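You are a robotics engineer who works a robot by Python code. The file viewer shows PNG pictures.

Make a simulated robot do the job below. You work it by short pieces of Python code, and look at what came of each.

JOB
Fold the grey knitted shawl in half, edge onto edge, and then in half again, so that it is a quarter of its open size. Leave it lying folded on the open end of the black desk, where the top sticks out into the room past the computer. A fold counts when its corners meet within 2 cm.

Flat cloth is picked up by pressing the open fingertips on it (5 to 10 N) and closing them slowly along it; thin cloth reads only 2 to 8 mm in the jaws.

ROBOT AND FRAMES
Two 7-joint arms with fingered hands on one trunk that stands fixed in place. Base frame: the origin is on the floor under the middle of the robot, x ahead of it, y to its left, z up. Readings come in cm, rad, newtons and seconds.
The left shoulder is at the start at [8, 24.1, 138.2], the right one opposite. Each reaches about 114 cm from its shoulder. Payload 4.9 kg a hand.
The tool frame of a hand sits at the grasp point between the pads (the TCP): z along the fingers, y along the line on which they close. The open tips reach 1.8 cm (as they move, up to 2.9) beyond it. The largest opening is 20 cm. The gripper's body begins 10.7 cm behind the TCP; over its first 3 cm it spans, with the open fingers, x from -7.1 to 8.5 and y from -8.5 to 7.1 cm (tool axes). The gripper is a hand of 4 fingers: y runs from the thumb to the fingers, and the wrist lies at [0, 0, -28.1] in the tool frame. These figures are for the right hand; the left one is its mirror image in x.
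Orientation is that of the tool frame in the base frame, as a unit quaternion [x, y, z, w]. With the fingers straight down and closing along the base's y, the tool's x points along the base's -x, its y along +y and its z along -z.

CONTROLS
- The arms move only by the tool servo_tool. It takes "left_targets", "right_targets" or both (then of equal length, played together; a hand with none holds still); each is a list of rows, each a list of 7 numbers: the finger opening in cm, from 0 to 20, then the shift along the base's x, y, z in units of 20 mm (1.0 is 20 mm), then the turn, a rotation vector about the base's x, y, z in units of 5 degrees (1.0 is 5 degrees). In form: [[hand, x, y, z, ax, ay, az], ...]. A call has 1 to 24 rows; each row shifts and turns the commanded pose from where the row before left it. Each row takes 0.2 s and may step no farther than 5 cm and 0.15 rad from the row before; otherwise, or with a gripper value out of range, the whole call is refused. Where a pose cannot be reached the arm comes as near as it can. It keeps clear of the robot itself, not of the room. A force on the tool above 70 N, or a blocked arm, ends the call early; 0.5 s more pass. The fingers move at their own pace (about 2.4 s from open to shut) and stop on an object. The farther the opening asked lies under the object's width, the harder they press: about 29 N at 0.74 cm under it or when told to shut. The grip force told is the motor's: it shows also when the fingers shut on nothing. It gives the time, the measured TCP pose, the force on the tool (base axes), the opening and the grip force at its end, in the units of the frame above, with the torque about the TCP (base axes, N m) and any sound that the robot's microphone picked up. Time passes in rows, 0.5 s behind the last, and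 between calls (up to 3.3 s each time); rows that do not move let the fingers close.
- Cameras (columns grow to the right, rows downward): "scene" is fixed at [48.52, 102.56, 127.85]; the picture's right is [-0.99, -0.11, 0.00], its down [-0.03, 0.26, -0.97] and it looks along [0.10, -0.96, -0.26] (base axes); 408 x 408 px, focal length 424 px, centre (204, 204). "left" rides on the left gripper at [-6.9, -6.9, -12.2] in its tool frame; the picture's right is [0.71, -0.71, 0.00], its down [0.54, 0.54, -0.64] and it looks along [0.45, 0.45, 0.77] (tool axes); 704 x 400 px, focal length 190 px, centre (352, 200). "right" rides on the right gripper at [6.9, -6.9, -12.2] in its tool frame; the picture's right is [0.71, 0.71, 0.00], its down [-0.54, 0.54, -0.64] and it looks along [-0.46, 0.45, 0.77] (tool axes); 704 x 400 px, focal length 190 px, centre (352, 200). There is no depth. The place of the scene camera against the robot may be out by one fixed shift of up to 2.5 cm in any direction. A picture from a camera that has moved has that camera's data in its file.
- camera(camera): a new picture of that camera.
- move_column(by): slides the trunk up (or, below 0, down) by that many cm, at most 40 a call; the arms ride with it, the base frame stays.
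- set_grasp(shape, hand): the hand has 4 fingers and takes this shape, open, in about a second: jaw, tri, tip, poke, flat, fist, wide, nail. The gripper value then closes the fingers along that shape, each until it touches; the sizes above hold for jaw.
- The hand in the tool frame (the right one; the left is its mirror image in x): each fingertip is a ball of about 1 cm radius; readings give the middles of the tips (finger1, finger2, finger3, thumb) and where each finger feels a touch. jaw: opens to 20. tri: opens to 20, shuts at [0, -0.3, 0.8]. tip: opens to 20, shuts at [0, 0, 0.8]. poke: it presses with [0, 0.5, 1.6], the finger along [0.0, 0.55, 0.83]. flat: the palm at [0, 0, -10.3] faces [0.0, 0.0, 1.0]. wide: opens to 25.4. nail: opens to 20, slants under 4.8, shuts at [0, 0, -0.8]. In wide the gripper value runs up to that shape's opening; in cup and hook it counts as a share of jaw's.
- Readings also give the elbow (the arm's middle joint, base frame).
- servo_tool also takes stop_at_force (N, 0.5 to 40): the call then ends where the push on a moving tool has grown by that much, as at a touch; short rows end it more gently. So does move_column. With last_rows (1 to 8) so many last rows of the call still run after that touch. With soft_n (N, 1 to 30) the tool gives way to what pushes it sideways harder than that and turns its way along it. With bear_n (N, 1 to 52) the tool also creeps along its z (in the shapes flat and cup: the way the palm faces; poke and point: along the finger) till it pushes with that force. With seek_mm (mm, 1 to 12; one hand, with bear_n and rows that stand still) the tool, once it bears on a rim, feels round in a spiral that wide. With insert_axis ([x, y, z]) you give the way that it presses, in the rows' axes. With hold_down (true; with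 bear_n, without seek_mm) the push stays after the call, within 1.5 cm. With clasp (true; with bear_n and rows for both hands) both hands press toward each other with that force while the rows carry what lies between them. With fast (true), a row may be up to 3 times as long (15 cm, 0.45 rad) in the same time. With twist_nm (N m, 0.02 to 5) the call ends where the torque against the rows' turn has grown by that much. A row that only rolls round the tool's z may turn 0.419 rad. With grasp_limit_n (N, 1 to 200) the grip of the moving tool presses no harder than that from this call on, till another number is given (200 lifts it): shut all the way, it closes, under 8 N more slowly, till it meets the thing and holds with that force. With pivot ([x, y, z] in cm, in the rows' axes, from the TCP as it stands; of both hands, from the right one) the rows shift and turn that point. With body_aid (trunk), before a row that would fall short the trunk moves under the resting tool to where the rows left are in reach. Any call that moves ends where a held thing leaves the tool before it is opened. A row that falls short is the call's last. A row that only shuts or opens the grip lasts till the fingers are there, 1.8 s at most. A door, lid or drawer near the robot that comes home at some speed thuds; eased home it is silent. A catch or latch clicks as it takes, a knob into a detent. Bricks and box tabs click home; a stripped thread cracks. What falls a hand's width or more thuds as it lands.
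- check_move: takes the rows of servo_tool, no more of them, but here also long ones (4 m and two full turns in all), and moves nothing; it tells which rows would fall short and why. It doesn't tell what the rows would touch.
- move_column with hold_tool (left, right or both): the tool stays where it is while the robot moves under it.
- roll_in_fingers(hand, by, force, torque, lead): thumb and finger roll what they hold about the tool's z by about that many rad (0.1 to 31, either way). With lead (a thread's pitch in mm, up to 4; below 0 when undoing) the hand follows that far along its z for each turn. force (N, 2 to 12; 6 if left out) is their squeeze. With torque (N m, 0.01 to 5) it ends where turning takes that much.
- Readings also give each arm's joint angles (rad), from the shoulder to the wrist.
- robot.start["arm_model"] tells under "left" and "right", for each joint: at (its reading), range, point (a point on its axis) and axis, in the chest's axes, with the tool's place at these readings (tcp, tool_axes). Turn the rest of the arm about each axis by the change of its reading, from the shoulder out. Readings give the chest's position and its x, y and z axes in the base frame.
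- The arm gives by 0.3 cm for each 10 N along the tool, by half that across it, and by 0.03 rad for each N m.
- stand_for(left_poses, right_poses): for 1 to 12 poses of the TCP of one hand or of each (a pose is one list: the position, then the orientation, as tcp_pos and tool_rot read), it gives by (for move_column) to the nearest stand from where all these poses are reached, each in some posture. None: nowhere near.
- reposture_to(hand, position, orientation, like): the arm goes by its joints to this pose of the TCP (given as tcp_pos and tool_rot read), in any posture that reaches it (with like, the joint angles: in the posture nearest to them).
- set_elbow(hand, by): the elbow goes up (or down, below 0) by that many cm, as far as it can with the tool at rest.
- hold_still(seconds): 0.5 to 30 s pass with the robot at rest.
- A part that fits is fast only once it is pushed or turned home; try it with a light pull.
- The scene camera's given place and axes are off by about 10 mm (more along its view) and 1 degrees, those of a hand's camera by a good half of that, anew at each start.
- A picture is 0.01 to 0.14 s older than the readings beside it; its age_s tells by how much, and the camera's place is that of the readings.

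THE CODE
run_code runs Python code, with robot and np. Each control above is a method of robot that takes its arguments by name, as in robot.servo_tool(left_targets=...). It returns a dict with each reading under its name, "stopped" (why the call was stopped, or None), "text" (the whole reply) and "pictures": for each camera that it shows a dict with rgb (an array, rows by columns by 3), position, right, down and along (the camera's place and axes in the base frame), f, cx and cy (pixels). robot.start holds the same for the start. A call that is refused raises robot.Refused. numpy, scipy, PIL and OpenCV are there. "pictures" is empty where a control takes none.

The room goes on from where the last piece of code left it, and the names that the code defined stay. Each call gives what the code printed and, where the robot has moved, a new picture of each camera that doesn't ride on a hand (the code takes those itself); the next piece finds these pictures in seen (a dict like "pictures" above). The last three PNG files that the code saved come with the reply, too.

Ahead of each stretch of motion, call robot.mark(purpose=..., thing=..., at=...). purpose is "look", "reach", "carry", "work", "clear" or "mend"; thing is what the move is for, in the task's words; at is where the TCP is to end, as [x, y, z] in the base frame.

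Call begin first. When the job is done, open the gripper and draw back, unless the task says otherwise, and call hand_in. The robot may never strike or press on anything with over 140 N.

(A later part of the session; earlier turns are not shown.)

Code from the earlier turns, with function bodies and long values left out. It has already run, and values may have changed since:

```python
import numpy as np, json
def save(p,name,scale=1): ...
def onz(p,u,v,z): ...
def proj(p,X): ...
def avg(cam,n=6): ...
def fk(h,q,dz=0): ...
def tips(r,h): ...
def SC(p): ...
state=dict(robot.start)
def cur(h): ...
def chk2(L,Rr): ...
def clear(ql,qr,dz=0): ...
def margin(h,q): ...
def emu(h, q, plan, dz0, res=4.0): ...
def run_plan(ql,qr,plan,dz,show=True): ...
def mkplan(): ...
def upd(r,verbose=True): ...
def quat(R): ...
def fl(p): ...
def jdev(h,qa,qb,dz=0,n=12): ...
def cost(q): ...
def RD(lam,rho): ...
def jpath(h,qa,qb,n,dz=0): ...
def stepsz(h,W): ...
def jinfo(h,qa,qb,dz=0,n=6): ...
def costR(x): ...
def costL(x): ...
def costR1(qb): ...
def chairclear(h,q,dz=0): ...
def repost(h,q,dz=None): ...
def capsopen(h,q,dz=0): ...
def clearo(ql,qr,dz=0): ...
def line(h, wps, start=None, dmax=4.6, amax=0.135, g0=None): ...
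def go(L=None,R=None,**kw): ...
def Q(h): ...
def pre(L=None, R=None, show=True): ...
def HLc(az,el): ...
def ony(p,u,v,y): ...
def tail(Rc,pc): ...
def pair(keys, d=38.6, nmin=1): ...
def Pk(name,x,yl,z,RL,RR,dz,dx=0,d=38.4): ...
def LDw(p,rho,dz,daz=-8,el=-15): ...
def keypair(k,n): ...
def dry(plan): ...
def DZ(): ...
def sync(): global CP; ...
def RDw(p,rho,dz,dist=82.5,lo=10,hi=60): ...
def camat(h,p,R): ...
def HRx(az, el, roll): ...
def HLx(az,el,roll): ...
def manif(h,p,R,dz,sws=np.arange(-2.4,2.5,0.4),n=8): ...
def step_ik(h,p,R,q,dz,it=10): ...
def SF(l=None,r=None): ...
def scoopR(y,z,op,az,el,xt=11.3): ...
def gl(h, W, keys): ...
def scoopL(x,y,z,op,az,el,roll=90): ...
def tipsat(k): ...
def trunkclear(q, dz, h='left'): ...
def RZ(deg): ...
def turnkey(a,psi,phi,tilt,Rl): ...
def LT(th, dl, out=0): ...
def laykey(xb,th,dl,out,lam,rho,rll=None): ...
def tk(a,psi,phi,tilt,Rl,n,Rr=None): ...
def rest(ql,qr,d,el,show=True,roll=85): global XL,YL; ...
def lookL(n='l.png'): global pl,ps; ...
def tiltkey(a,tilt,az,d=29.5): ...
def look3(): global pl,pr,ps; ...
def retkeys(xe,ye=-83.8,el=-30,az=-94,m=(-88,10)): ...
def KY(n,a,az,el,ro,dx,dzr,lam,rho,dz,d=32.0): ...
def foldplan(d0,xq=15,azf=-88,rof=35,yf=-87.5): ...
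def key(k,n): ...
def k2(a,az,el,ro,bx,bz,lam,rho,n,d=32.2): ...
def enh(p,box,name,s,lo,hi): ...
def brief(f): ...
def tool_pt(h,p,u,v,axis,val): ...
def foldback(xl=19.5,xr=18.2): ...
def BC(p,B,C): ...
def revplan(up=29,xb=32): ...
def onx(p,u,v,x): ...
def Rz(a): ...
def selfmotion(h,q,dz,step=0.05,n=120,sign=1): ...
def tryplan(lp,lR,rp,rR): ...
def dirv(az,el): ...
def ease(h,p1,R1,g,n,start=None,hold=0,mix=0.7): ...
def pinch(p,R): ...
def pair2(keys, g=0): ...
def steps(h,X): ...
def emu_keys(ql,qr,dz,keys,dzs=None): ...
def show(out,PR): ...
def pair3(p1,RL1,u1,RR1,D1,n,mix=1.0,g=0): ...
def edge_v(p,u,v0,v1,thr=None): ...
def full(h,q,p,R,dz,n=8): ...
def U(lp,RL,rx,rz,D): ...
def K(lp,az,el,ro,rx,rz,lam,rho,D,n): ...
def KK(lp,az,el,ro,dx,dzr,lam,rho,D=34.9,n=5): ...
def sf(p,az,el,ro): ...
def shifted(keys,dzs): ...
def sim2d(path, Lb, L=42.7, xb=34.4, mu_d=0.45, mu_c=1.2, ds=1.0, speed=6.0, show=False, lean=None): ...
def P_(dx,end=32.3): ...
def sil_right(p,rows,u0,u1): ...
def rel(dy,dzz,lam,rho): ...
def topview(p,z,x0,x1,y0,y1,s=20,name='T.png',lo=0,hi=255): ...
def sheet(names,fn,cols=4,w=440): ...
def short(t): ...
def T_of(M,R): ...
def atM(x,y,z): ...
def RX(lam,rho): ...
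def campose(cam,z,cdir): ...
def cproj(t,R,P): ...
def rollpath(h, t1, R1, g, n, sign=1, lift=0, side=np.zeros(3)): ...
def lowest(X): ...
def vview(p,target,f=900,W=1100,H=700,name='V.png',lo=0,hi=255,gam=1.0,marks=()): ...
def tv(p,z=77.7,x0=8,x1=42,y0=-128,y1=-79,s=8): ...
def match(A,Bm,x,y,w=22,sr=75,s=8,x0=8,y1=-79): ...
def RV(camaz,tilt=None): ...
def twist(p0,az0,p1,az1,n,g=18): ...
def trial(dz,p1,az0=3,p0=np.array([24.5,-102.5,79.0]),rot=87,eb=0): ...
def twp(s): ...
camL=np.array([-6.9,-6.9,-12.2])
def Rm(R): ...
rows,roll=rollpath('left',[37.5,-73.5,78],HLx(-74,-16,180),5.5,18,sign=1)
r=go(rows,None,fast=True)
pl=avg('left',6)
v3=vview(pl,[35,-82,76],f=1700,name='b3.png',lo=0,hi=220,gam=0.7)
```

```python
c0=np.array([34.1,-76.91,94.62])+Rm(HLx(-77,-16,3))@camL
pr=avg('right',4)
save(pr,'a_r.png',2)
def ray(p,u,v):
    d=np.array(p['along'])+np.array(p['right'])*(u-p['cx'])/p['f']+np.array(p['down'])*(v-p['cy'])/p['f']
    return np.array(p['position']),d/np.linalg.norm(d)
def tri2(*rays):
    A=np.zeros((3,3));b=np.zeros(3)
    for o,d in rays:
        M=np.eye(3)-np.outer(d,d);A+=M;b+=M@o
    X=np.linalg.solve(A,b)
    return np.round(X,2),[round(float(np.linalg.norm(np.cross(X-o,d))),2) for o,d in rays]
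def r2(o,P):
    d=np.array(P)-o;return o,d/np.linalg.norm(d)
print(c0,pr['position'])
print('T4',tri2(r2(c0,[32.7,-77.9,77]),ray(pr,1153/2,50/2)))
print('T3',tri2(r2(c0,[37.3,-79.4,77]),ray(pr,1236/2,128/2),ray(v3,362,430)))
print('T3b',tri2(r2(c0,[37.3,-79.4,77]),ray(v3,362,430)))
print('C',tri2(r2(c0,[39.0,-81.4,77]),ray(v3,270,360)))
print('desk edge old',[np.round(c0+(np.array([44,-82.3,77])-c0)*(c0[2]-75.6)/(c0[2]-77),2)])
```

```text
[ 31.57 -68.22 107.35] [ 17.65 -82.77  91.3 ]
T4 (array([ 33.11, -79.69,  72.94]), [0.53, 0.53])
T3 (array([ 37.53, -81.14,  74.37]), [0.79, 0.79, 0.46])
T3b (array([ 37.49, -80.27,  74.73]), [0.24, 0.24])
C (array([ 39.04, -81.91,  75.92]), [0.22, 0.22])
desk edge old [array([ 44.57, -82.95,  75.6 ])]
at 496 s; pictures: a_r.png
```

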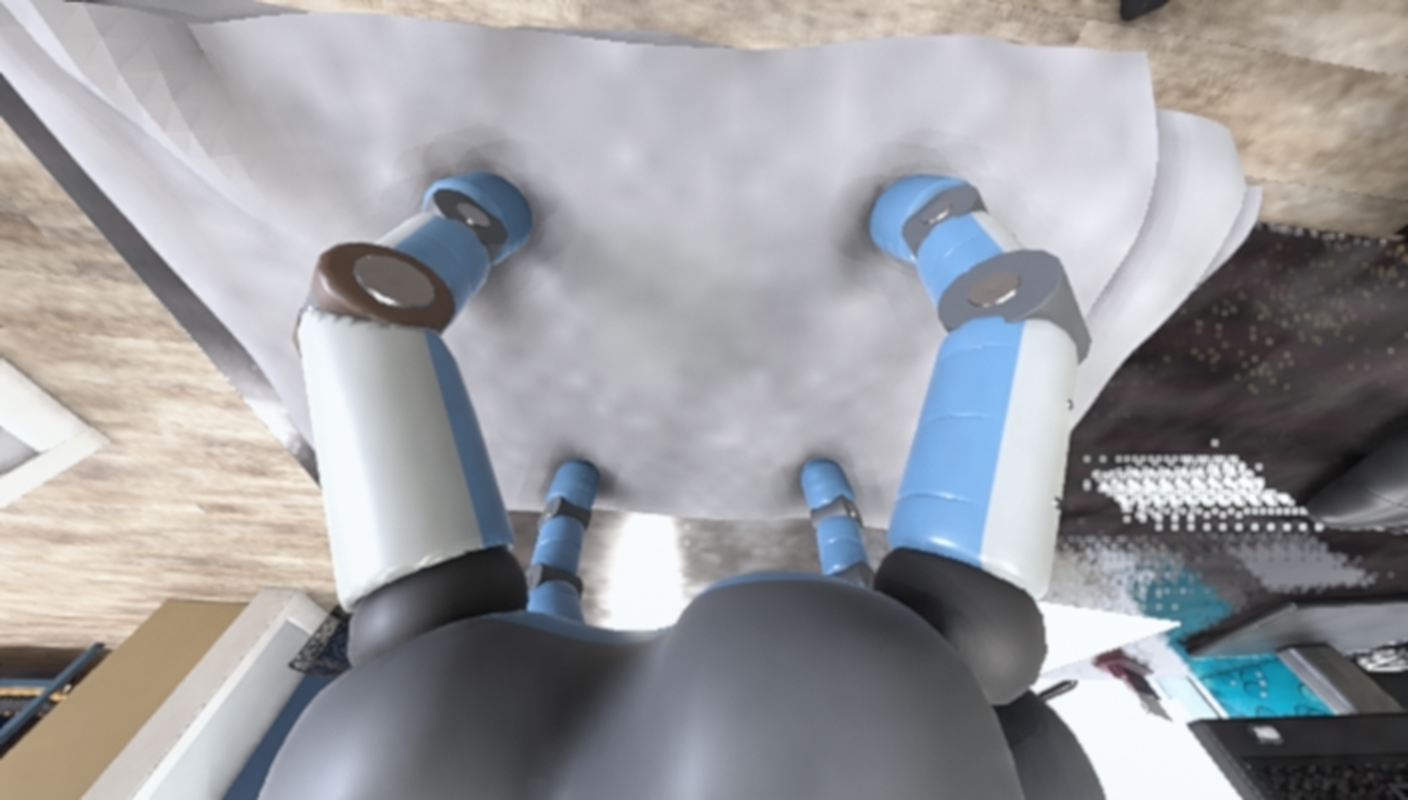

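```python
print(fk('right',Q('right'),DZ()))
print(step_ik('right',cur('right')[0],cur('right')[1],Q('right'),DZ()))
am=robot.start['arm_model']['right']
print([j['range'] for j in am['joints']] if 'joints' in am else am)
```

```text
(array([ 18.82, -92.63,  78.96]), array([[ 0.62,  0.78,  0.01],
       [ 0.78, -0.62, -0.01],
       [-0.  ,  0.01, -1.  ]]), array([[  7.98, -24.62, 126.68],
       [  7.98, -24.62, 115.64],
       [  4.42, -36.3 , 121.19],
       [ -1.6 , -65.6 , 131.33],
       [  4.  , -76.51, 124.89],
       [ 18.66, -92.47, 107.04],
       [ 18.71, -92.51, 100.04]]), array([[-0.  ,  0.  , -1.  ],
       [-0.96,  0.29,  0.  ],
       [-0.26, -0.87,  0.41],
       [ 0.79,  0.05,  0.61],
       [ 0.52, -0.57, -0.64],
       [-0.74, -0.68, -0.  ],
       [ 0.01, -0.01, -1.  ]]))
(array([ 1.84,  2.02, -2.46,  1.48,  2.3 , -0.85, -0.19]), 0.00024301835329609004)
{'at': [-0.50562, 1.64026, 1.46293, 1.67168, 1.49435, 1.66941, 0.39776], 'range': [[-1.8675, 1.8675], [-1.15192, 2.16421], [-2.56563, 2.56563], [0.03491, 2.56563], [-2.86234, 2.86234], [-2.00713, 2.00713], [-3.00197, 3.00197]], 'point': [[7.23, -24.21, 11.07], [7.29, -24.2, 0.03], [18.99, -17.72, 1.03], [48.27, -6.21, 3.81], [57.13, -16.71, 5.5], [67.92, -42.47, 8.34], [67.98, -42.46, 1.34]], 'axis': [[0.0051, 0.0008, -1.0], [0.4844, -0.8749, 0.0018], [0.8724, 0.4831, 0.0743], [0.1177, -0.06, -0.9912], [0.3842, -0.9177, 0.1012], [0.922, 0.387, 0.009], [0.0094, 0.0009, -1.0]], 'slides': [False, False, False, False, False, False, False], 'tcp': [68.18, -42.44, -19.73], 'tool_axes': [[-1.0, 0.0004, -0.0094], [0.0004, 1.0, 0.0009], [0.0094, 0.0009, -1.0]]}
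at 496 s; pictures: none, as the robot has not moved
```

```python
from scipy.spatial.transform import Rotation as Rot
d0=DZ();print(d0)
pR,RR=cur('right')[:2]
ql=emu('left',Q('left'),[([36,-72,76],HLx(-78,-5,180),-36,10),([31,-78.5,74.5],HLx(-82,5,180),-36,8)],d0)
for s_ in ql: print('L',s_[-1][0].round(2),round(s_[-1][1],2),fk('left',s_[-1][0],-36)[2][3].round(0))
qlf=ql[-1][-1][0]
res=[]
for cam in [(36,-84,103),(40,-85,100),(44,-84,98)]:
  for tilt in (0,15,30):
    for taz in (-90,-45,0,180):
      if tilt==0 and taz!=-90: continue
      for caz in (0,30,60,96,130,160):
        z=dirv(taz,-90+tilt)
        t,R=campose(cam,z,dirv(caz,0))
        uv=cproj(t,R,[35,-81,76])
        if not (15<uv[1]<125 and 60<uv[0]<640): continue
        o=emu('right',Q('right'),[(pR+[0,0,5],RR,d0,2),(t,R,d0,12),(t,R,-36,6)],d0)
        e=max(x[1] for s_ in o for x in s_);q=o[-1][-1][0]
        res.append((round(e,1),cam,tilt,taz,caz,t.round(0),uv,q.round(2),margin('right',q),clear(qlf,q,-36),fk('right',q,-36)[2][3].round(0)))
for x in sorted(res,key=lambda x:(x[0],-x[8][0]))[:25]: print(x)
```

```text
-21.87000000000002
L [-0.64  1.13 -1.46  1.22 -0.38 -0.49  0.74] 0.01 [38. -4. 83.]
L [-0.96  0.97 -1.02  0.82 -1.45 -0.26  1.45] 0.02 [ 27. -10.  78.]
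(0.0, (44, -84, 98), 30, 180, 160, array([ 46., -88.,  83.]), array([392.,  65.]), array([ 1.14,  1.96, -2.45,  0.85,  2.19, -1.72, -0.99]), (0.11, 3), (np.float64(13.1), 'fing', 'fing'), array([ 28., -62., 116.]))
(0.0, (40, -85, 100), 30, 180, 130, array([ 39., -93.,  87.]), array([439.,  58.]), array([ 1.22,  2.01, -2.5 ,  0.82,  2.2 , -1.72, -0.58]), (0.06, 3), (np.float64(14.4), 'fing', 'fing'), array([ 25., -63., 117.]))
(0.0, (44, -84, 98), 30, 180, 130, array([ 43., -92.,  85.]), array([399.,  34.]), array([ 1.14,  1.94, -2.51,  0.72,  2.19, -1.74, -0.57]), (0.06, 3), (np.float64(14.5), 'fing', 'fing'), array([ 28., -63., 115.]))
(0.0, (36, -84, 103), 0, -90, 60, array([ 31., -92.,  91.]), array([329.,  16.]), array([ 1.82,  2.13, -1.99,  1.29,  2.24, -1.39,  0.6 ]), (0.03, 2), (np.float64(15.4), 'fing', 'fing'), array([  2., -63., 124.]))
(0.0, (40, -85, 100), 0, -90, 60, array([ 35., -93.,  88.]), array([285.,  29.]), array([ 1.68,  2.13, -2.15,  1.22,  2.32, -1.32,  0.57]), (0.03, 2), (np.float64(14.4), 'fing', 'fing'), array([  7., -64., 123.]))
(0.0, (40, -85, 100), 15, 0, 60, array([ 39., -94.,  87.]), array([230.,  68.]), array([ 1.76,  2.13, -2.14,  1.29,  2.5 , -1.09,  0.46]), (0.03, 2), (np.float64(14.6), 'fing', 'fing'), array([  4., -64., 123.]))
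(0.0, (40, -85, 100), 30, 0, 60, array([ 42., -94.,  87.]), array([163.,  99.]), array([ 1.8 ,  2.13, -2.19,  1.33,  2.79, -0.89,  0.22]), (0.03, 2), (np.float64(16.0), 'fing', 'fing'), array([  2., -63., 123.]))
(0.0, (44, -84, 98), 0, -90, 30, array([ 36., -89.,  86.]), array([288., 116.]), array([ 1.76,  2.13, -2.05,  1.41,  2.24, -1.27,  1.23]), (0.03, 2), (np.float64(9.9), 'fing', 'fing'), array([  4., -63., 124.]))
(0.0, (44, -84, 98), 0, -90, 60, array([ 39., -92.,  86.]), array([255.,  68.]), array([ 1.59,  2.13, -2.23,  1.2 ,  2.37, -1.27,  0.6 ]), (0.03, 2), (np.float64(13.5), 'fing', 'fing'), array([ 10., -64., 123.]))
(0.0, (44, -84, 98), 15, -45, 60, array([ 41., -95.,  87.]), array([170.,  53.]), array([ 1.74,  2.13, -2.07,  1.38,  2.2 , -1.01,  0.72]), (0.03, 2), (np.float64(16.0), 'fing', 'fing'), array([  5., -64., 124.]))
(0.0, (44, -84, 98), 15, 0, 60, array([ 43., -93.,  85.]), array([199., 105.]), array([ 1.67,  2.13, -2.22,  1.28,  2.54, -1.04,  0.49]), (0.03, 2), (np.float64(14.3), 'fing', 'fing'), array([  7., -64., 123.]))
(0.0, (44, -84, 98), 15, 180, 0, array([ 31., -84.,  89.]), array([324.,  79.]), array([ 1.78,  2.13, -1.92,  1.51,  2.06, -1.55,  1.92]), (0.03, 2), (np.float64(9.0), 'fing', 'fing'), array([  4., -63., 124.]))
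(0.1, (40, -85, 100), 30, 180, 160, array([ 42., -89.,  85.]), array([411., 105.]), array([ 1.22,  2.03, -2.44,  0.95,  2.19, -1.69, -1.  ]), (0.12, 3), (np.float64(12.1), 'fing', 'fing'), array([ 25., -63., 118.]))
(0.1, (40, -85, 100), 15, 180, 160, array([ 46., -88.,  86.]), array([395.,  40.]), array([ 1.32,  2.07, -2.31,  1.04,  2.26, -1.53, -1.  ]), (0.09, 2), (np.float64(14.7), 'fing', 'fing'), array([ 21., -63., 121.]))
(0.1, (36, -84, 103), 30, 180, 130, array([ 35., -92.,  90.]), array([458.,  99.]), array([ 1.31,  2.12, -2.49,  0.99,  2.23, -1.68, -0.57]), (0.04, 2), (np.float64(14.4), 'fing', 'fing'), array([ 21., -62., 122.]))
(0.1, (36, -84, 103), 0, -90, 160, array([ 45., -87.,  91.]), array([376.,  17.]), array([ 1.57,  2.13, -2.03,  1.24,  2.26, -1.39, -0.98]), (0.03, 2), (np.float64(16.8), 'fing', 'fing'), array([ 12., -63., 124.]))
(0.1, (36, -84, 103), 15, 180, 130, array([ 39., -92.,  90.]), array([411.,  59.]), array([ 1.43,  2.13, -2.3 ,  1.05,  2.27, -1.54, -0.58]), (0.03, 2), (np.float64(15.4), 'fing', 'fing'), array([ 17., -63., 123.]))
(0.1, (36, -84, 103), 15, 180, 160, array([ 42., -87.,  89.]), array([393.,  91.]), array([ 1.45,  2.13, -2.2 ,  1.17,  2.22, -1.54, -0.97]), (0.03, 2), (np.float64(13.8), 'fing', 'fing'), array([ 16., -63., 123.]))
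(0.1, (44, -84, 98), 15, -90, 30, array([ 35., -92.,  87.]), array([227.,  93.]), array([ 1.84,  2.13, -1.93,  1.55,  1.92, -1.17,  1.45]), (0.03, 1), (np.float64(12.6), 'fing', 'fing'), array([  2., -63., 124.]))
(0.1, (44, -84, 98), 15, 180, 30, array([ 33., -89.,  88.]), array([310.,  56.]), array([ 1.66,  2.13, -2.08,  1.31,  2.12, -1.53,  1.25]), (0.03, 2), (np.float64(11.4), 'fing', 'fing'), array([  8., -64., 124.]))
(0.1, (44, -84, 98), 15, 180, 60, array([ 36., -93.,  87.]), array([307.,  26.]), array([ 1.46,  2.13, -2.34,  1.1 ,  2.28, -1.49,  0.59]), (0.03, 2), (np.float64(13.8), 'fing', 'fing'), array([ 15., -63., 123.]))
(0.2, (40, -85, 100), 0, -90, 30, array([ 32., -90.,  88.]), array([295.,  71.]), array([ 1.84,  2.13, -2.  ,  1.4 ,  2.22, -1.32,  1.18]), (0.03, 1), (np.float64(11.5), 'fing', 'fing'), array([  1., -63., 124.]))
(0.9, (40, -85, 100), 15, 180, 0, array([ 27., -85.,  91.]), array([310.,  23.]), array([ 1.84,  2.13, -1.88,  1.49,  2.05, -1.6 ,  1.86]), (0.03, 1), (np.float64(11.4), 'fing', 'fing'), array([  2., -63., 124.]))
(1.2, (36, -84, 103), 15, 0, 60, array([ 35., -93.,  90.]), array([275.,  57.]), array([ 1.84,  2.13, -2.05,  1.29,  2.46, -1.19,  0.46]), (0.03, 2), (np.float64(15.5), 'fing', 'fing'), array([  1., -63., 124.]))
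(1.8, (44, -84, 98), 30, -90, 30, array([ 35., -94.,  90.]), array([145.,  76.]), array([ 1.84,  2.13, -1.89,  1.65,  1.6 , -1.15,  1.72]), (0.03, 2), (np.float64(15.5), 'fing', 'fing'), array([  2., -63., 124.]))
at 496 s; pictures: none, as the robot has not moved
```

```python
pR,RR=cur('right')[:2]
rowsR=line('right',[(pR+[0,0,1.5],RR,17.7,1),(pR+[0.5,0,4],RR,17.7,1)])
rowsR=rowsR+ease('right',[36,-93,102],RV(65),6,12,start=(rowsR[-1][0],rowsR[-1][1]))
print([np.round(w[0],1).tolist()+[round(w[2],1)] for w in rowsR][:6])
a,b=pre(None,rowsR)
```

```text
[[18.8, -92.5, 80.5, 17.7], [19.3, -92.5, 83.0, 17.7], [20.0, -92.5, 83.8, 6], [21.0, -92.6, 85.0, 6], [22.4, -92.6, 86.5, 6], [24.0, -92.6, 88.4, 6]]
left 14 [-0.78  1.11 -1.52  0.95 -0.24 -0.46  0.73] e0.00 (0.92, 4) [34. -8. 96.]
right 14 [ 1.67  2.13 -2.15  1.22  2.32 -1.32  0.5 ] e0.05 (0.03, 1) [  7. -64. 138.]
clear (np.float64(17.8), 'palm', 'cam') | every row is in reach
at 496 s; pictures: scene
```

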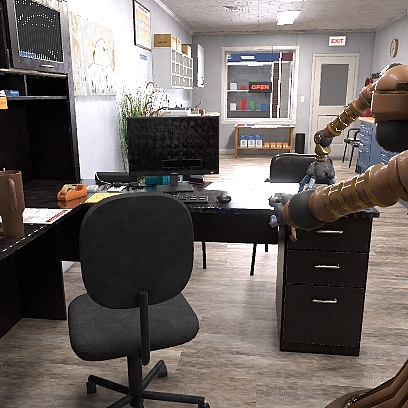

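```python
rowsL=ease('left',[34,-74,78.5],HLx(-78,-14,180),5.5,len(rowsR))
print(chk2(rowsL,rowsR))
robot.mark(purpose='reach',thing='top corner of the grey knitted shawl',at=[34,-74,64.5])
r=go(rowsL,rowsR)
print(short(r['text']))
r=upd(robot.move_column(by=-14))
print(short(r['text']))
pl=avg('left',6); pr=avg('right',6); print(pl['position'],pr['position'])
save(pl,'a_l.png',2)
v=vview(pl,[35,-82,76],f=1700,name='b1.png',lo=0,hi=220,gam=0.7)
v2=vview(pr,[33,-83,76],f=1100,name='b2.png',lo=0,hi=255)
```

```text
every row is in reach
t 499.1 stopped None dz -21.9
  left [34.03, -73.99, 78.49] q [-0.79  1.09 -1.49  0.97 -0.3  -0.42  0.74] el [32.81, -7.22, 95.61] w 5.35 gf 0.0 F [0.8, -1.0, 0.1]
  right [36.09, -92.65, 101.77] q [ 1.73  2.05 -1.97  1.23  2.16 -1.4   0.57] el [5.78, -64.71, 135.46] w 6.09 gf 0.0 F [0.4, -0.2, 0.0]
   ["left joints allow a turn about the tool's z of: [4.887, -5.76]", "right joints allow a turn about the tool's z of: [2.443, -3.665]", 'stops so far: 1']
t: 499.1 left_tcp_pos: [34.03, -73.99, 78.49] left_tool_rot: [0.759, -0.221, 0.293, 0.538] left_ft_f
t 501.4 stopped None dz -35.6
  left [34.01, -74.05, 64.52] q [-0.8   1.09 -1.49  0.96 -0.31 -0.42  0.76] el [32.96, -7.06, 82.02] w 5.35 gf 0.1 F [0.0, -0.4, 0.7]
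  right [36.04, -92.65, 87.83] q [ 1.73  2.04 -1.96  1.23  2.15 -1.4   0.57] el [5.27, -64.8, 121.06] w 6.0 gf 0.2 F [0.1, 0.3, -0.4]
   ['stops so far: 1']
t: 501.4 left_tcp_pos: [34.01, -74.05, 64.52] left_tool_rot: [0.758, -0.221, 0.293, 0.539] left_ft_f
[ 30.84 -60.03  58.08] [ 40.02 -83.97 100.26]
at 501 s; pictures: scene, a_l.png, b1.png, b2.png
```

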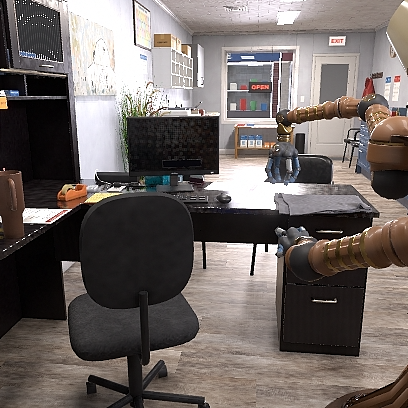

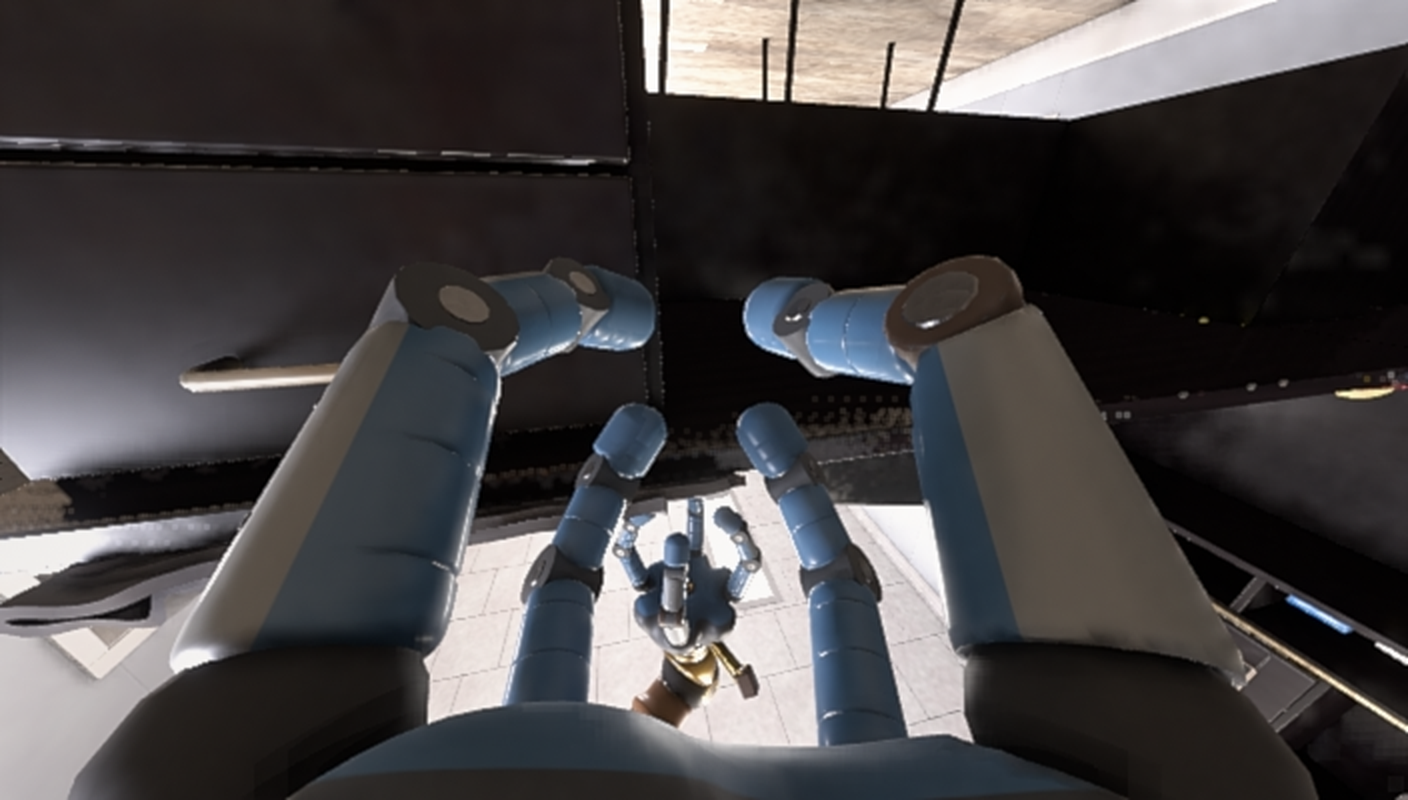

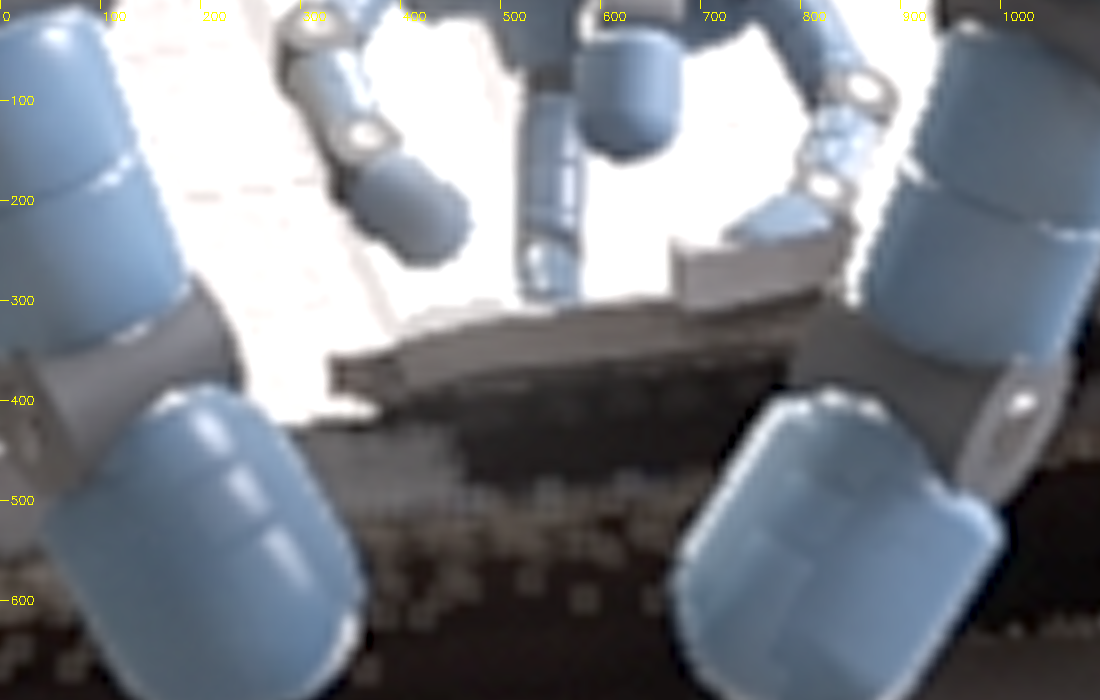

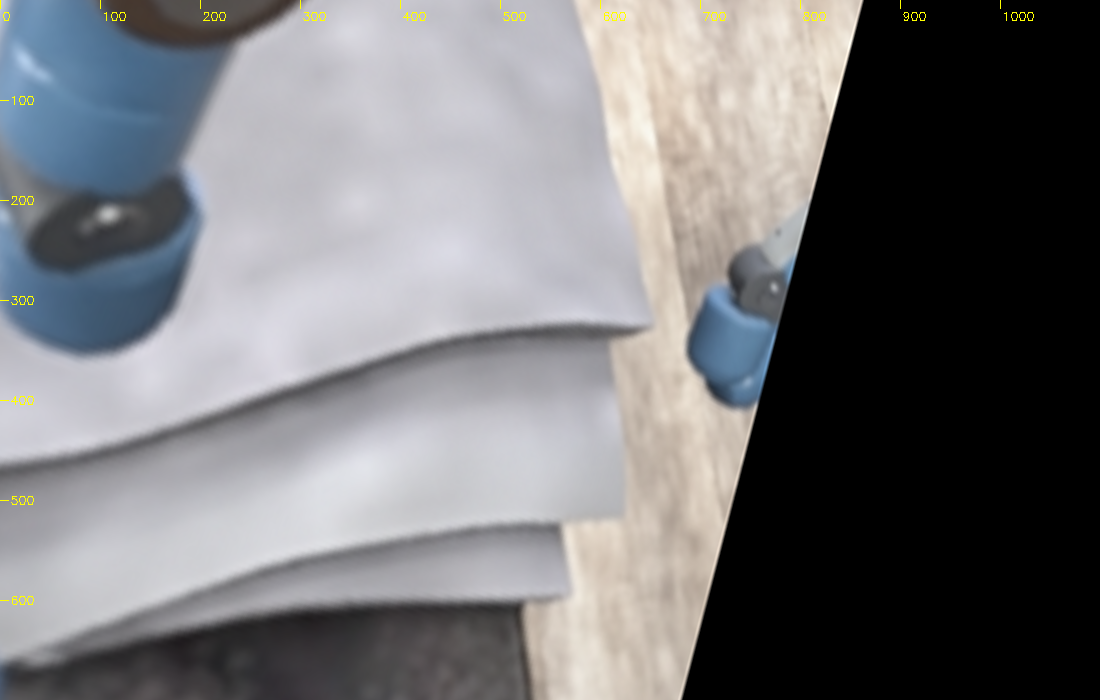

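```python
pl=avg('left',16)
v=vview(pl,[36,-82,76],f=3200,name='b1.png',lo=20,hi=140,gam=0.9)
topview(pr,76.5,15,45,-100,-74,36,'b2.png',60,240)
v3=vview(pl,[3,-82,77],f=1500,name='b3.png',lo=0,hi=200,gam=0.8)
```

```text
at 501 s; pictures: b1.png, b2.png, b3.png
```

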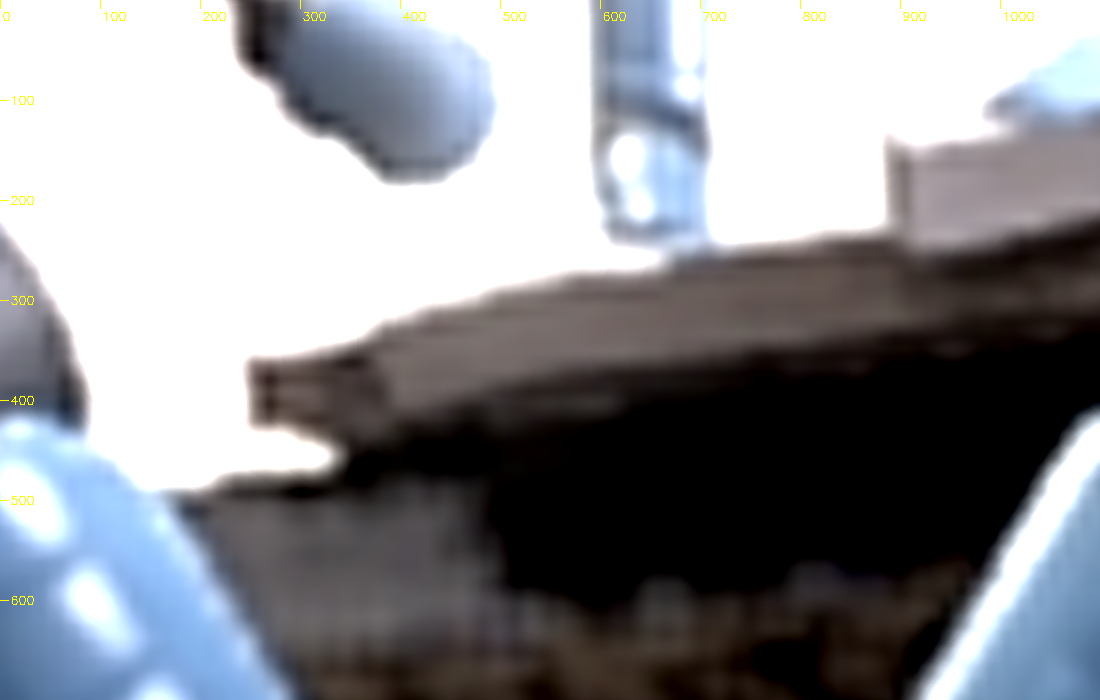

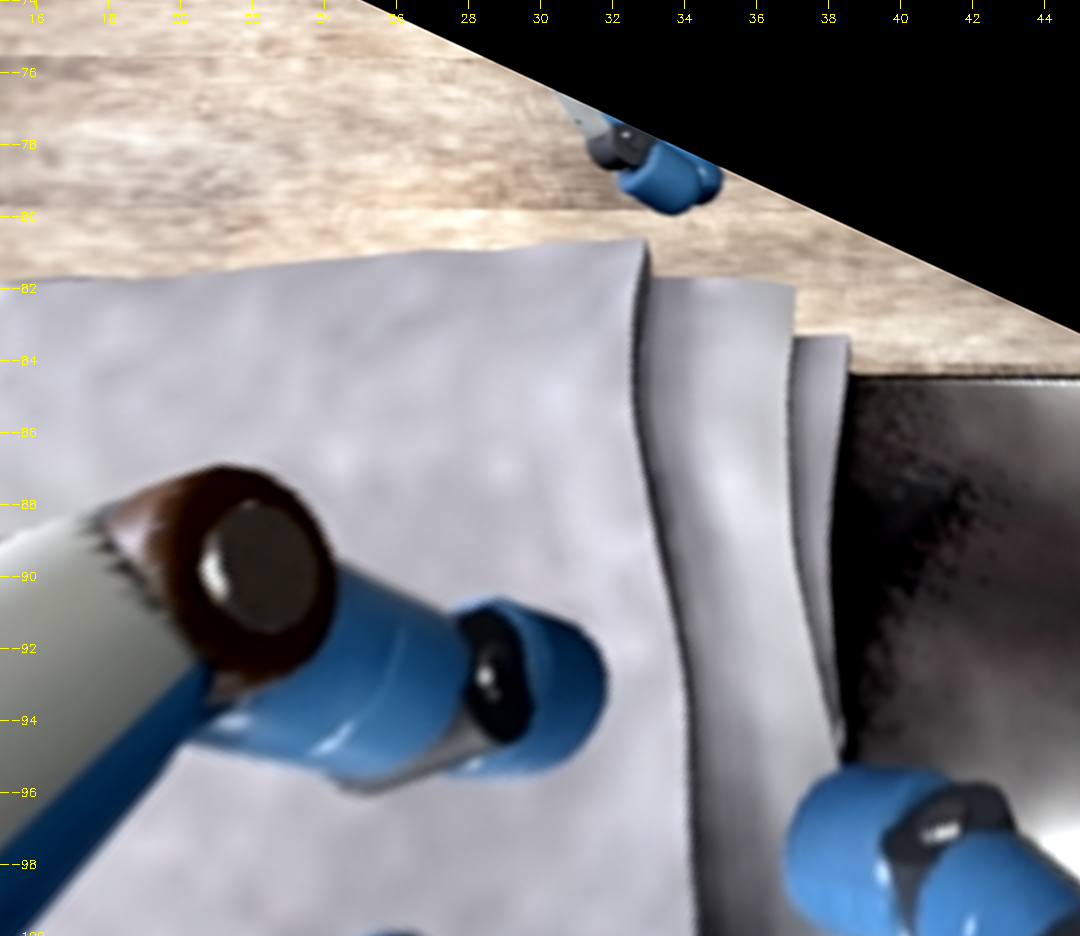

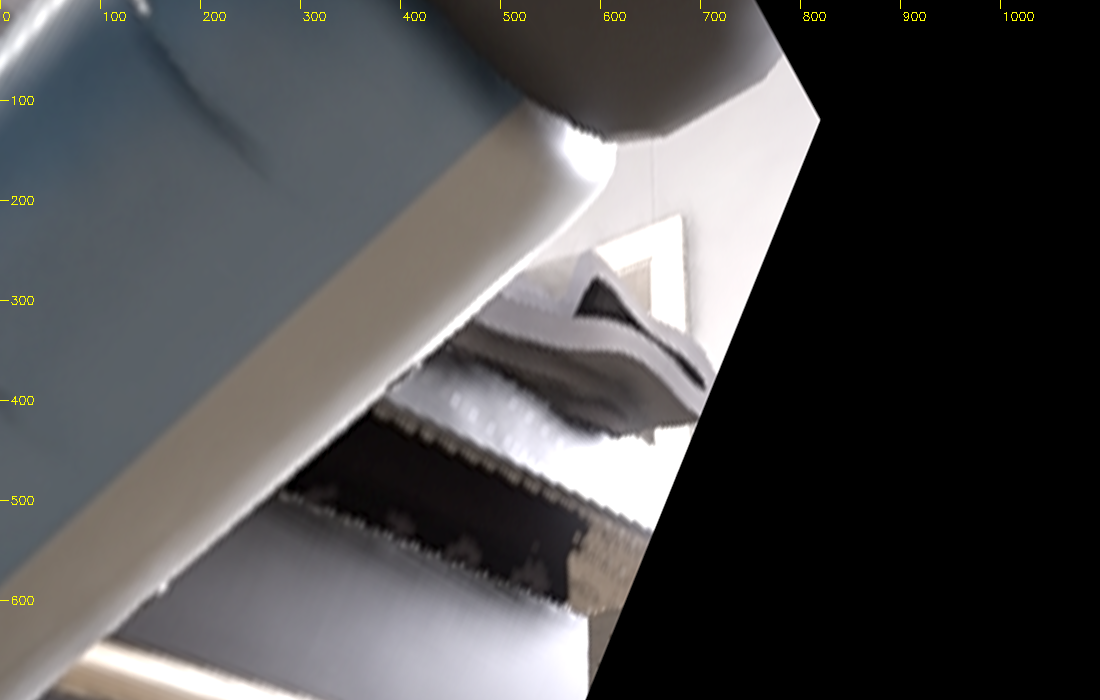

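```python
print('T4 top',tri2(r2(c0,[32.7,-77.9,77]),ray(v,890,140)))
print('T3 top',tri2(r2(c0,[37.3,-79.4,77]),ray(v,385,325)))
print('C top',tri2(r2(c0,[39.0,-81.4,77]),ray(v,250,358)))
print('desk edge from below at y=-83:',ony(v,150,492,-83).round(2),' at z=75.6:',onz(v,150,492,75.6).round(2))
for nm,uv,z in [('T4 bot',(900,250),73.3),('T3 bot',(900,330),74.2),('T3 top@T4',(880,235),74.7)]:
    print(nm,[onz(v,*uv,zz).round(2) for zz in (z-0.5,z,z+0.5)])
print(tips(state,'left'))
for P_ in tips(state,'left'): print(np.round(proj(pl,P_),1)*2, np.round(proj(pr,P_),1))
```

```text
T4 top (array([ 32.64, -78.6 ,  74.83]), [0.15, 0.15])
T3 top (array([ 37.34, -80.18,  75.15]), [0.32, 0.32])
C top (array([ 38.98, -81.77,  76.31]), [0.2, 0.2])
Traceback (most recent call last):
  File "code358", line 4, in <module>
    print('desk edge from below at y=-83:',ony(v,150,492,-83).round(2),' at z=75.6:',onz(v,150,492,75.6).round(2))
                                           ~~~^^^^^^^^^^^^^^^
  File "code41", line 3, in ony
    d=ray(p,u,v);return p['position']+d*(y-p['position'][1])/d[1]
                                      ~^^~~~~~~~~~~~~~~~~~~~
TypeError: can't multiply sequence by non-int of type 'numpy.float64'
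at 501 s; pictures: none, as the robot has not moved
```

```python
def ray(p,u,v):
    d=np.array(p['along'])+np.array(p['right'])*(u-p['cx'])/p['f']+np.array(p['down'])*(v-p['cy'])/p['f']
    return d/np.linalg.norm(d)
def ry(p,u,v): return np.array(p['position']),ray(p,u,v)
print('desk edge from below at y=-83:',ony(v,150,492,-83).round(2),' at z=75.6:',onz(v,150,492,75.6).round(2))
for nm,uv,z in [('T4 bot',(900,250),74),('T3 bot',(900,330),74.4),('T3 top@T4',(880,235),75)]:
    print(nm,[onz(v,*uv,zz).round(2) for zz in (z-0.5,z,z+0.5)])
print(tips(state,'left'))
for P_ in tips(state,'left'): print(np.round(proj(pl,P_),1)*2, np.round(proj(pr,P_),1))
```

```text
desk edge from below at y=-83: [ 40.11 -83.    75.81]  at z=75.6: [ 40.   -82.73  75.6 ]
T4 bot [array([ 32.47, -78.36,  73.5 ]), array([ 32.52, -78.96,  74.  ]), array([ 32.57, -79.55,  74.5 ])]
T3 bot [array([ 32.65, -79.81,  73.9 ]), array([ 32.71, -80.43,  74.4 ]), array([ 32.76, -81.06,  74.9 ])]
T3 top@T4 [array([ 32.7 , -79.34,  74.5 ]), array([ 32.75, -79.92,  75.  ]), array([ 32.81, -80.51,  75.5 ])]
[[ 31.51 -74.72  61.76]
 [ 31.79 -76.05  66.89]
 [ 36.85 -74.89  66.91]
 [ 36.59 -73.61  61.79]]
[640.  322.6] [271.   -3.6]
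[651.6 422. ] [266.    1.8]
[760.8 423.2] [294.4 -39.2]
[774.6 323.8] [296.3 -39.1]
at 501 s; pictures: none, as the robot has not moved
```

```python
RL1=HLx(-86,0,180)
rowsL=ease('left',[29.3,-74.5,75.2],RL1,6.5,9)
rowsL+=line('left',[([29.3,-77,75.2],RL1,6.5,2),([29.3,-79.0,75.2],RL1,6.5,3)],start=(rowsL[-1][0],rowsL[-1][1]),g0=6.5)
pre(rowsL,None)
robot.mark(purpose='reach',thing='top corner of the grey knitted shawl',at=[29.3,-79,75.2])
r=go(rowsL,None)
print(short(r['text'])); print(tips(state,'left'))
pl=avg('left',6); pr=avg('right',6)
save(pl,'a_l.png',2)
v=vview(pl,[31,-80,75],f=700,name='b1.png',lo=0,hi=200,gam=0.7)
topview(pr,76,20,45,-92,-72,44,'b2.png',30,240)
```

```text
left 14 [-0.94  1.   -1.05  0.87 -0.95 -0.16  0.98] e0.05 (0.83, 4) [ 28. -10.  79.]
right 14 [ 1.73  2.04 -1.96  1.23  2.15 -1.4   0.57] e0.00 (0.12, 2) [  5. -65. 121.]
clear (np.float64(13.5), 'fing', 'fing') | every row is in reach
t 505.2 stopped None dz -36.0
  left [29.06, -79.05, 75.02] q [-0.96  0.98 -0.99  0.86 -0.98 -0.14  0.97] el [27.36, -9.3, 79.46] w 6.34 gf 0.0 F [0.0, 0.8, 0.8]
  right [36.04, -92.78, 87.88] q [ 1.73  2.04 -1.96  1.23  2.15 -1.41  0.57] el [5.49, -64.67, 121.03] w 6.0 gf 0.0 F [-0.1, 0.1, -0.3]
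   ["left joints allow a turn about the tool's z of: [5.061, -5.76]", 'stops so far: 1']
t: 505.2 left_tcp_pos: [29.06, -79.05, 75.02] left_tool_rot: [0.662, -0.248, 0.292, 0.644] left_ft_f
[[ 26.13 -80.05  72.09]
 [ 26.13 -80.06  78.03]
 [ 32.1  -79.69  77.95]
 [ 32.06 -79.64  72.05]]
at 505 s; pictures: scene, a_l.png, b1.png, b2.png
```

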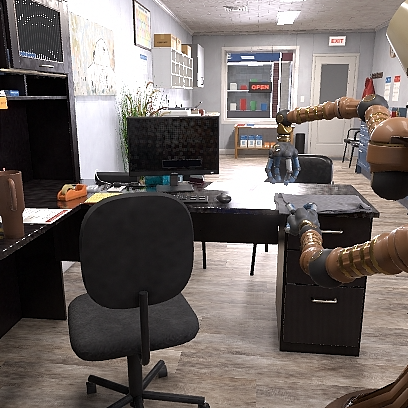

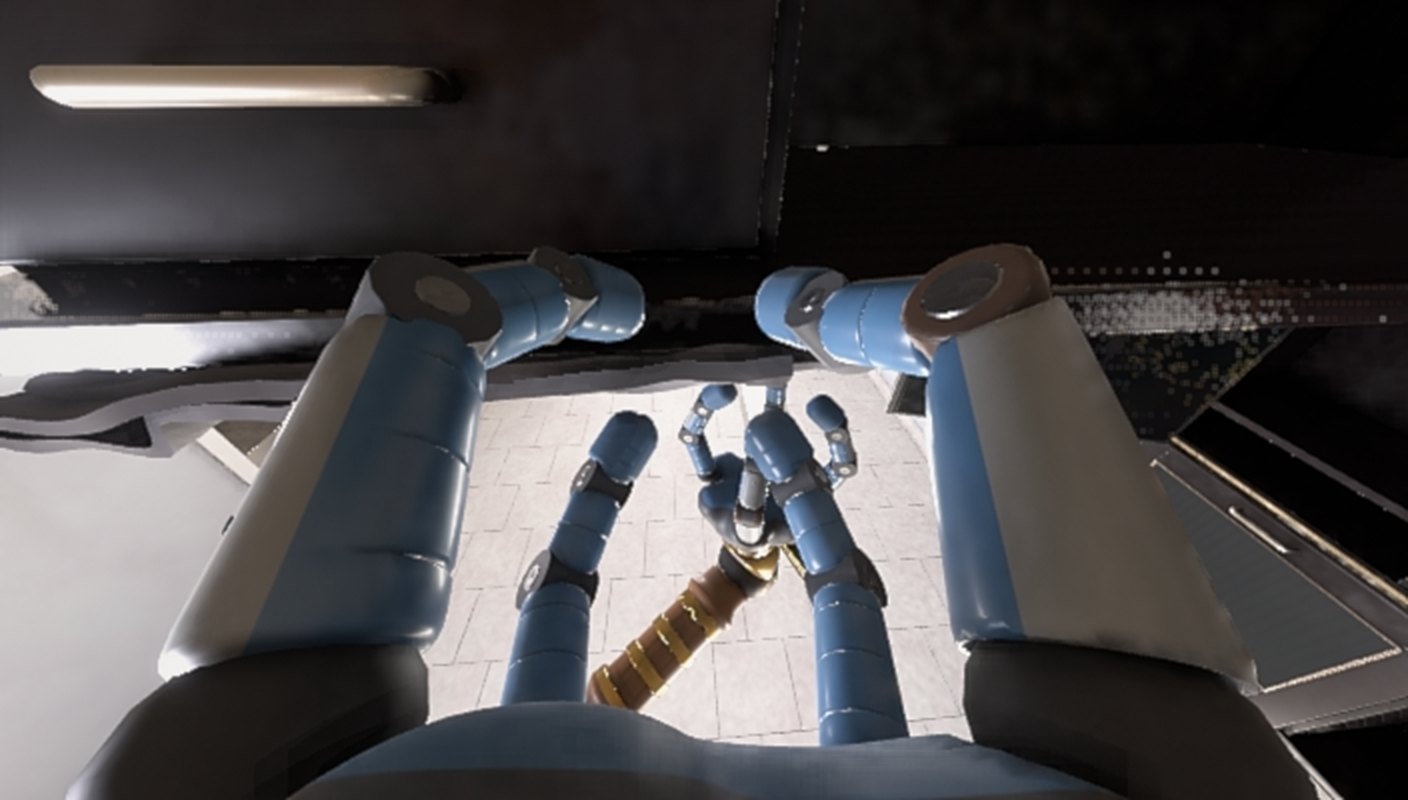

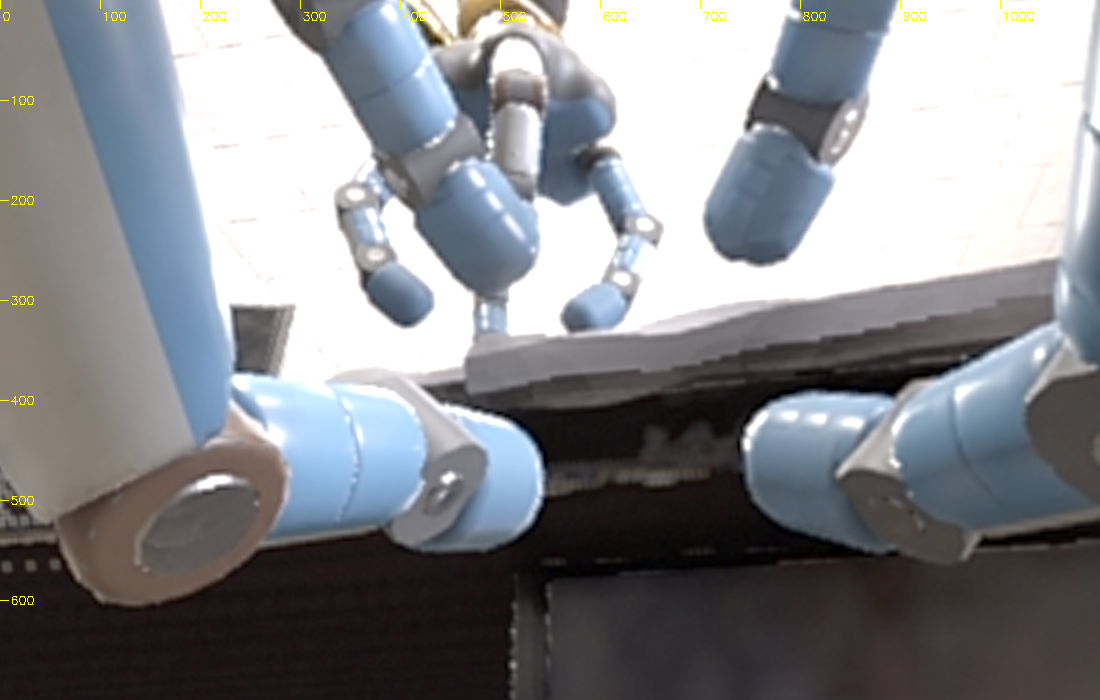

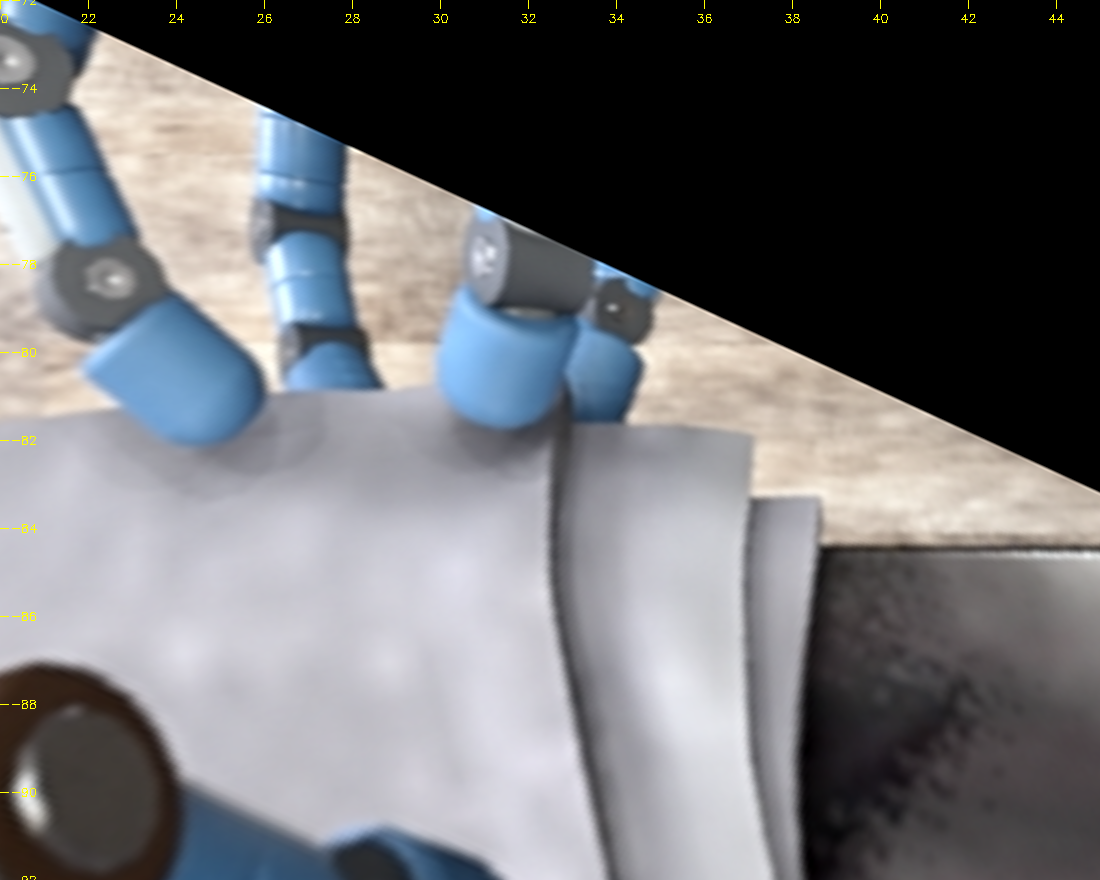

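```python
def Lpose(xp,ytip,zlow,w,R=None):
    # TCP such that the +x lower fingertip is at (xp,ytip,zlow)
    R=RL1 if R is None else R
    rho=1+w/2
    T=[R@np.array(t) for t in ([rho,0,.8],[0,rho,.8],[-rho,0,.8],[0,-rho,.8])]
    t=max(T,key=lambda t:t[0]-t[2])
    return (np.array([xp,ytip,zlow])-t,R,w)
wp=[Lpose(32.0,-80.1,72.7,5.9),Lpose(31.9,-80.1,73.4,5.3),Lpose(31.8,-79.85,74.2,4.7),Lpose(31.8,-79.6,75.0,4.1),Lpose(31.8,-79.45,75.7,3.6)]
print([w[0].round(2) for w in wp])
rowsL=wp+[wp[-1]]
robot.mark(purpose='reach',thing='top corner of the grey knitted shawl',at=wp[-1][0].round(1).tolist())
r=go(rowsL,None)
print(short(r['text'])); print(tips(state,'left'))
def look(tgt=[32,-80,76.5],f=900,box=(20,45,-92,-72),z=77):
    global pl,pr,v
    pl=avg('left',6); pr=avg('right',6)
    v=vview(pl,tgt,f=f,name='b1.png',lo=0,hi=220,gam=0.65)
    topview(pr,z,*box,44,'b2.png',30,240)
look()
```

```text
[array([ 29.16, -79.5 ,  75.49]), array([ 29.27, -79.48,  75.98]), array([ 29.38, -79.22,  76.57]), array([ 29.59, -78.95,  77.16]), array([ 29.77, -78.79,  77.68])]
t 506.9 stopped None dz -36.0
  left [29.86, -78.74, 77.89] q [-0.88  1.06 -1.17  0.93 -0.77 -0.21  0.91] el [29.98, -9.11, 81.5] w 3.48 gf 8.6 F [-0.2, 0.3, -0.2]
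  right [36.04, -92.79, 87.87] q [ 1.73  2.04 -1.96  1.23  2.15 -1.41  0.57] el [5.49, -64.67, 121.03] w 6.0 gf 0.1 F [-0.2, 0.7, -0.7]
   ["left joints allow a turn about the tool's z of: [5.061, -5.76]", 'stops so far: 1']
t: 506.9 left_tcp_pos: [29.86, -78.74, 77.89] left_tool_rot: [0.661, -0.25, 0.294, 0.644] left_ft_fo
[[ 28.98 -78.92  76.85]
 [ 29.1  -78.95  78.78]
 [ 30.78 -78.75  78.78]
 [ 31.01 -78.96  76.8 ]]
at 507 s; pictures: scene, b1.png, b2.png
```

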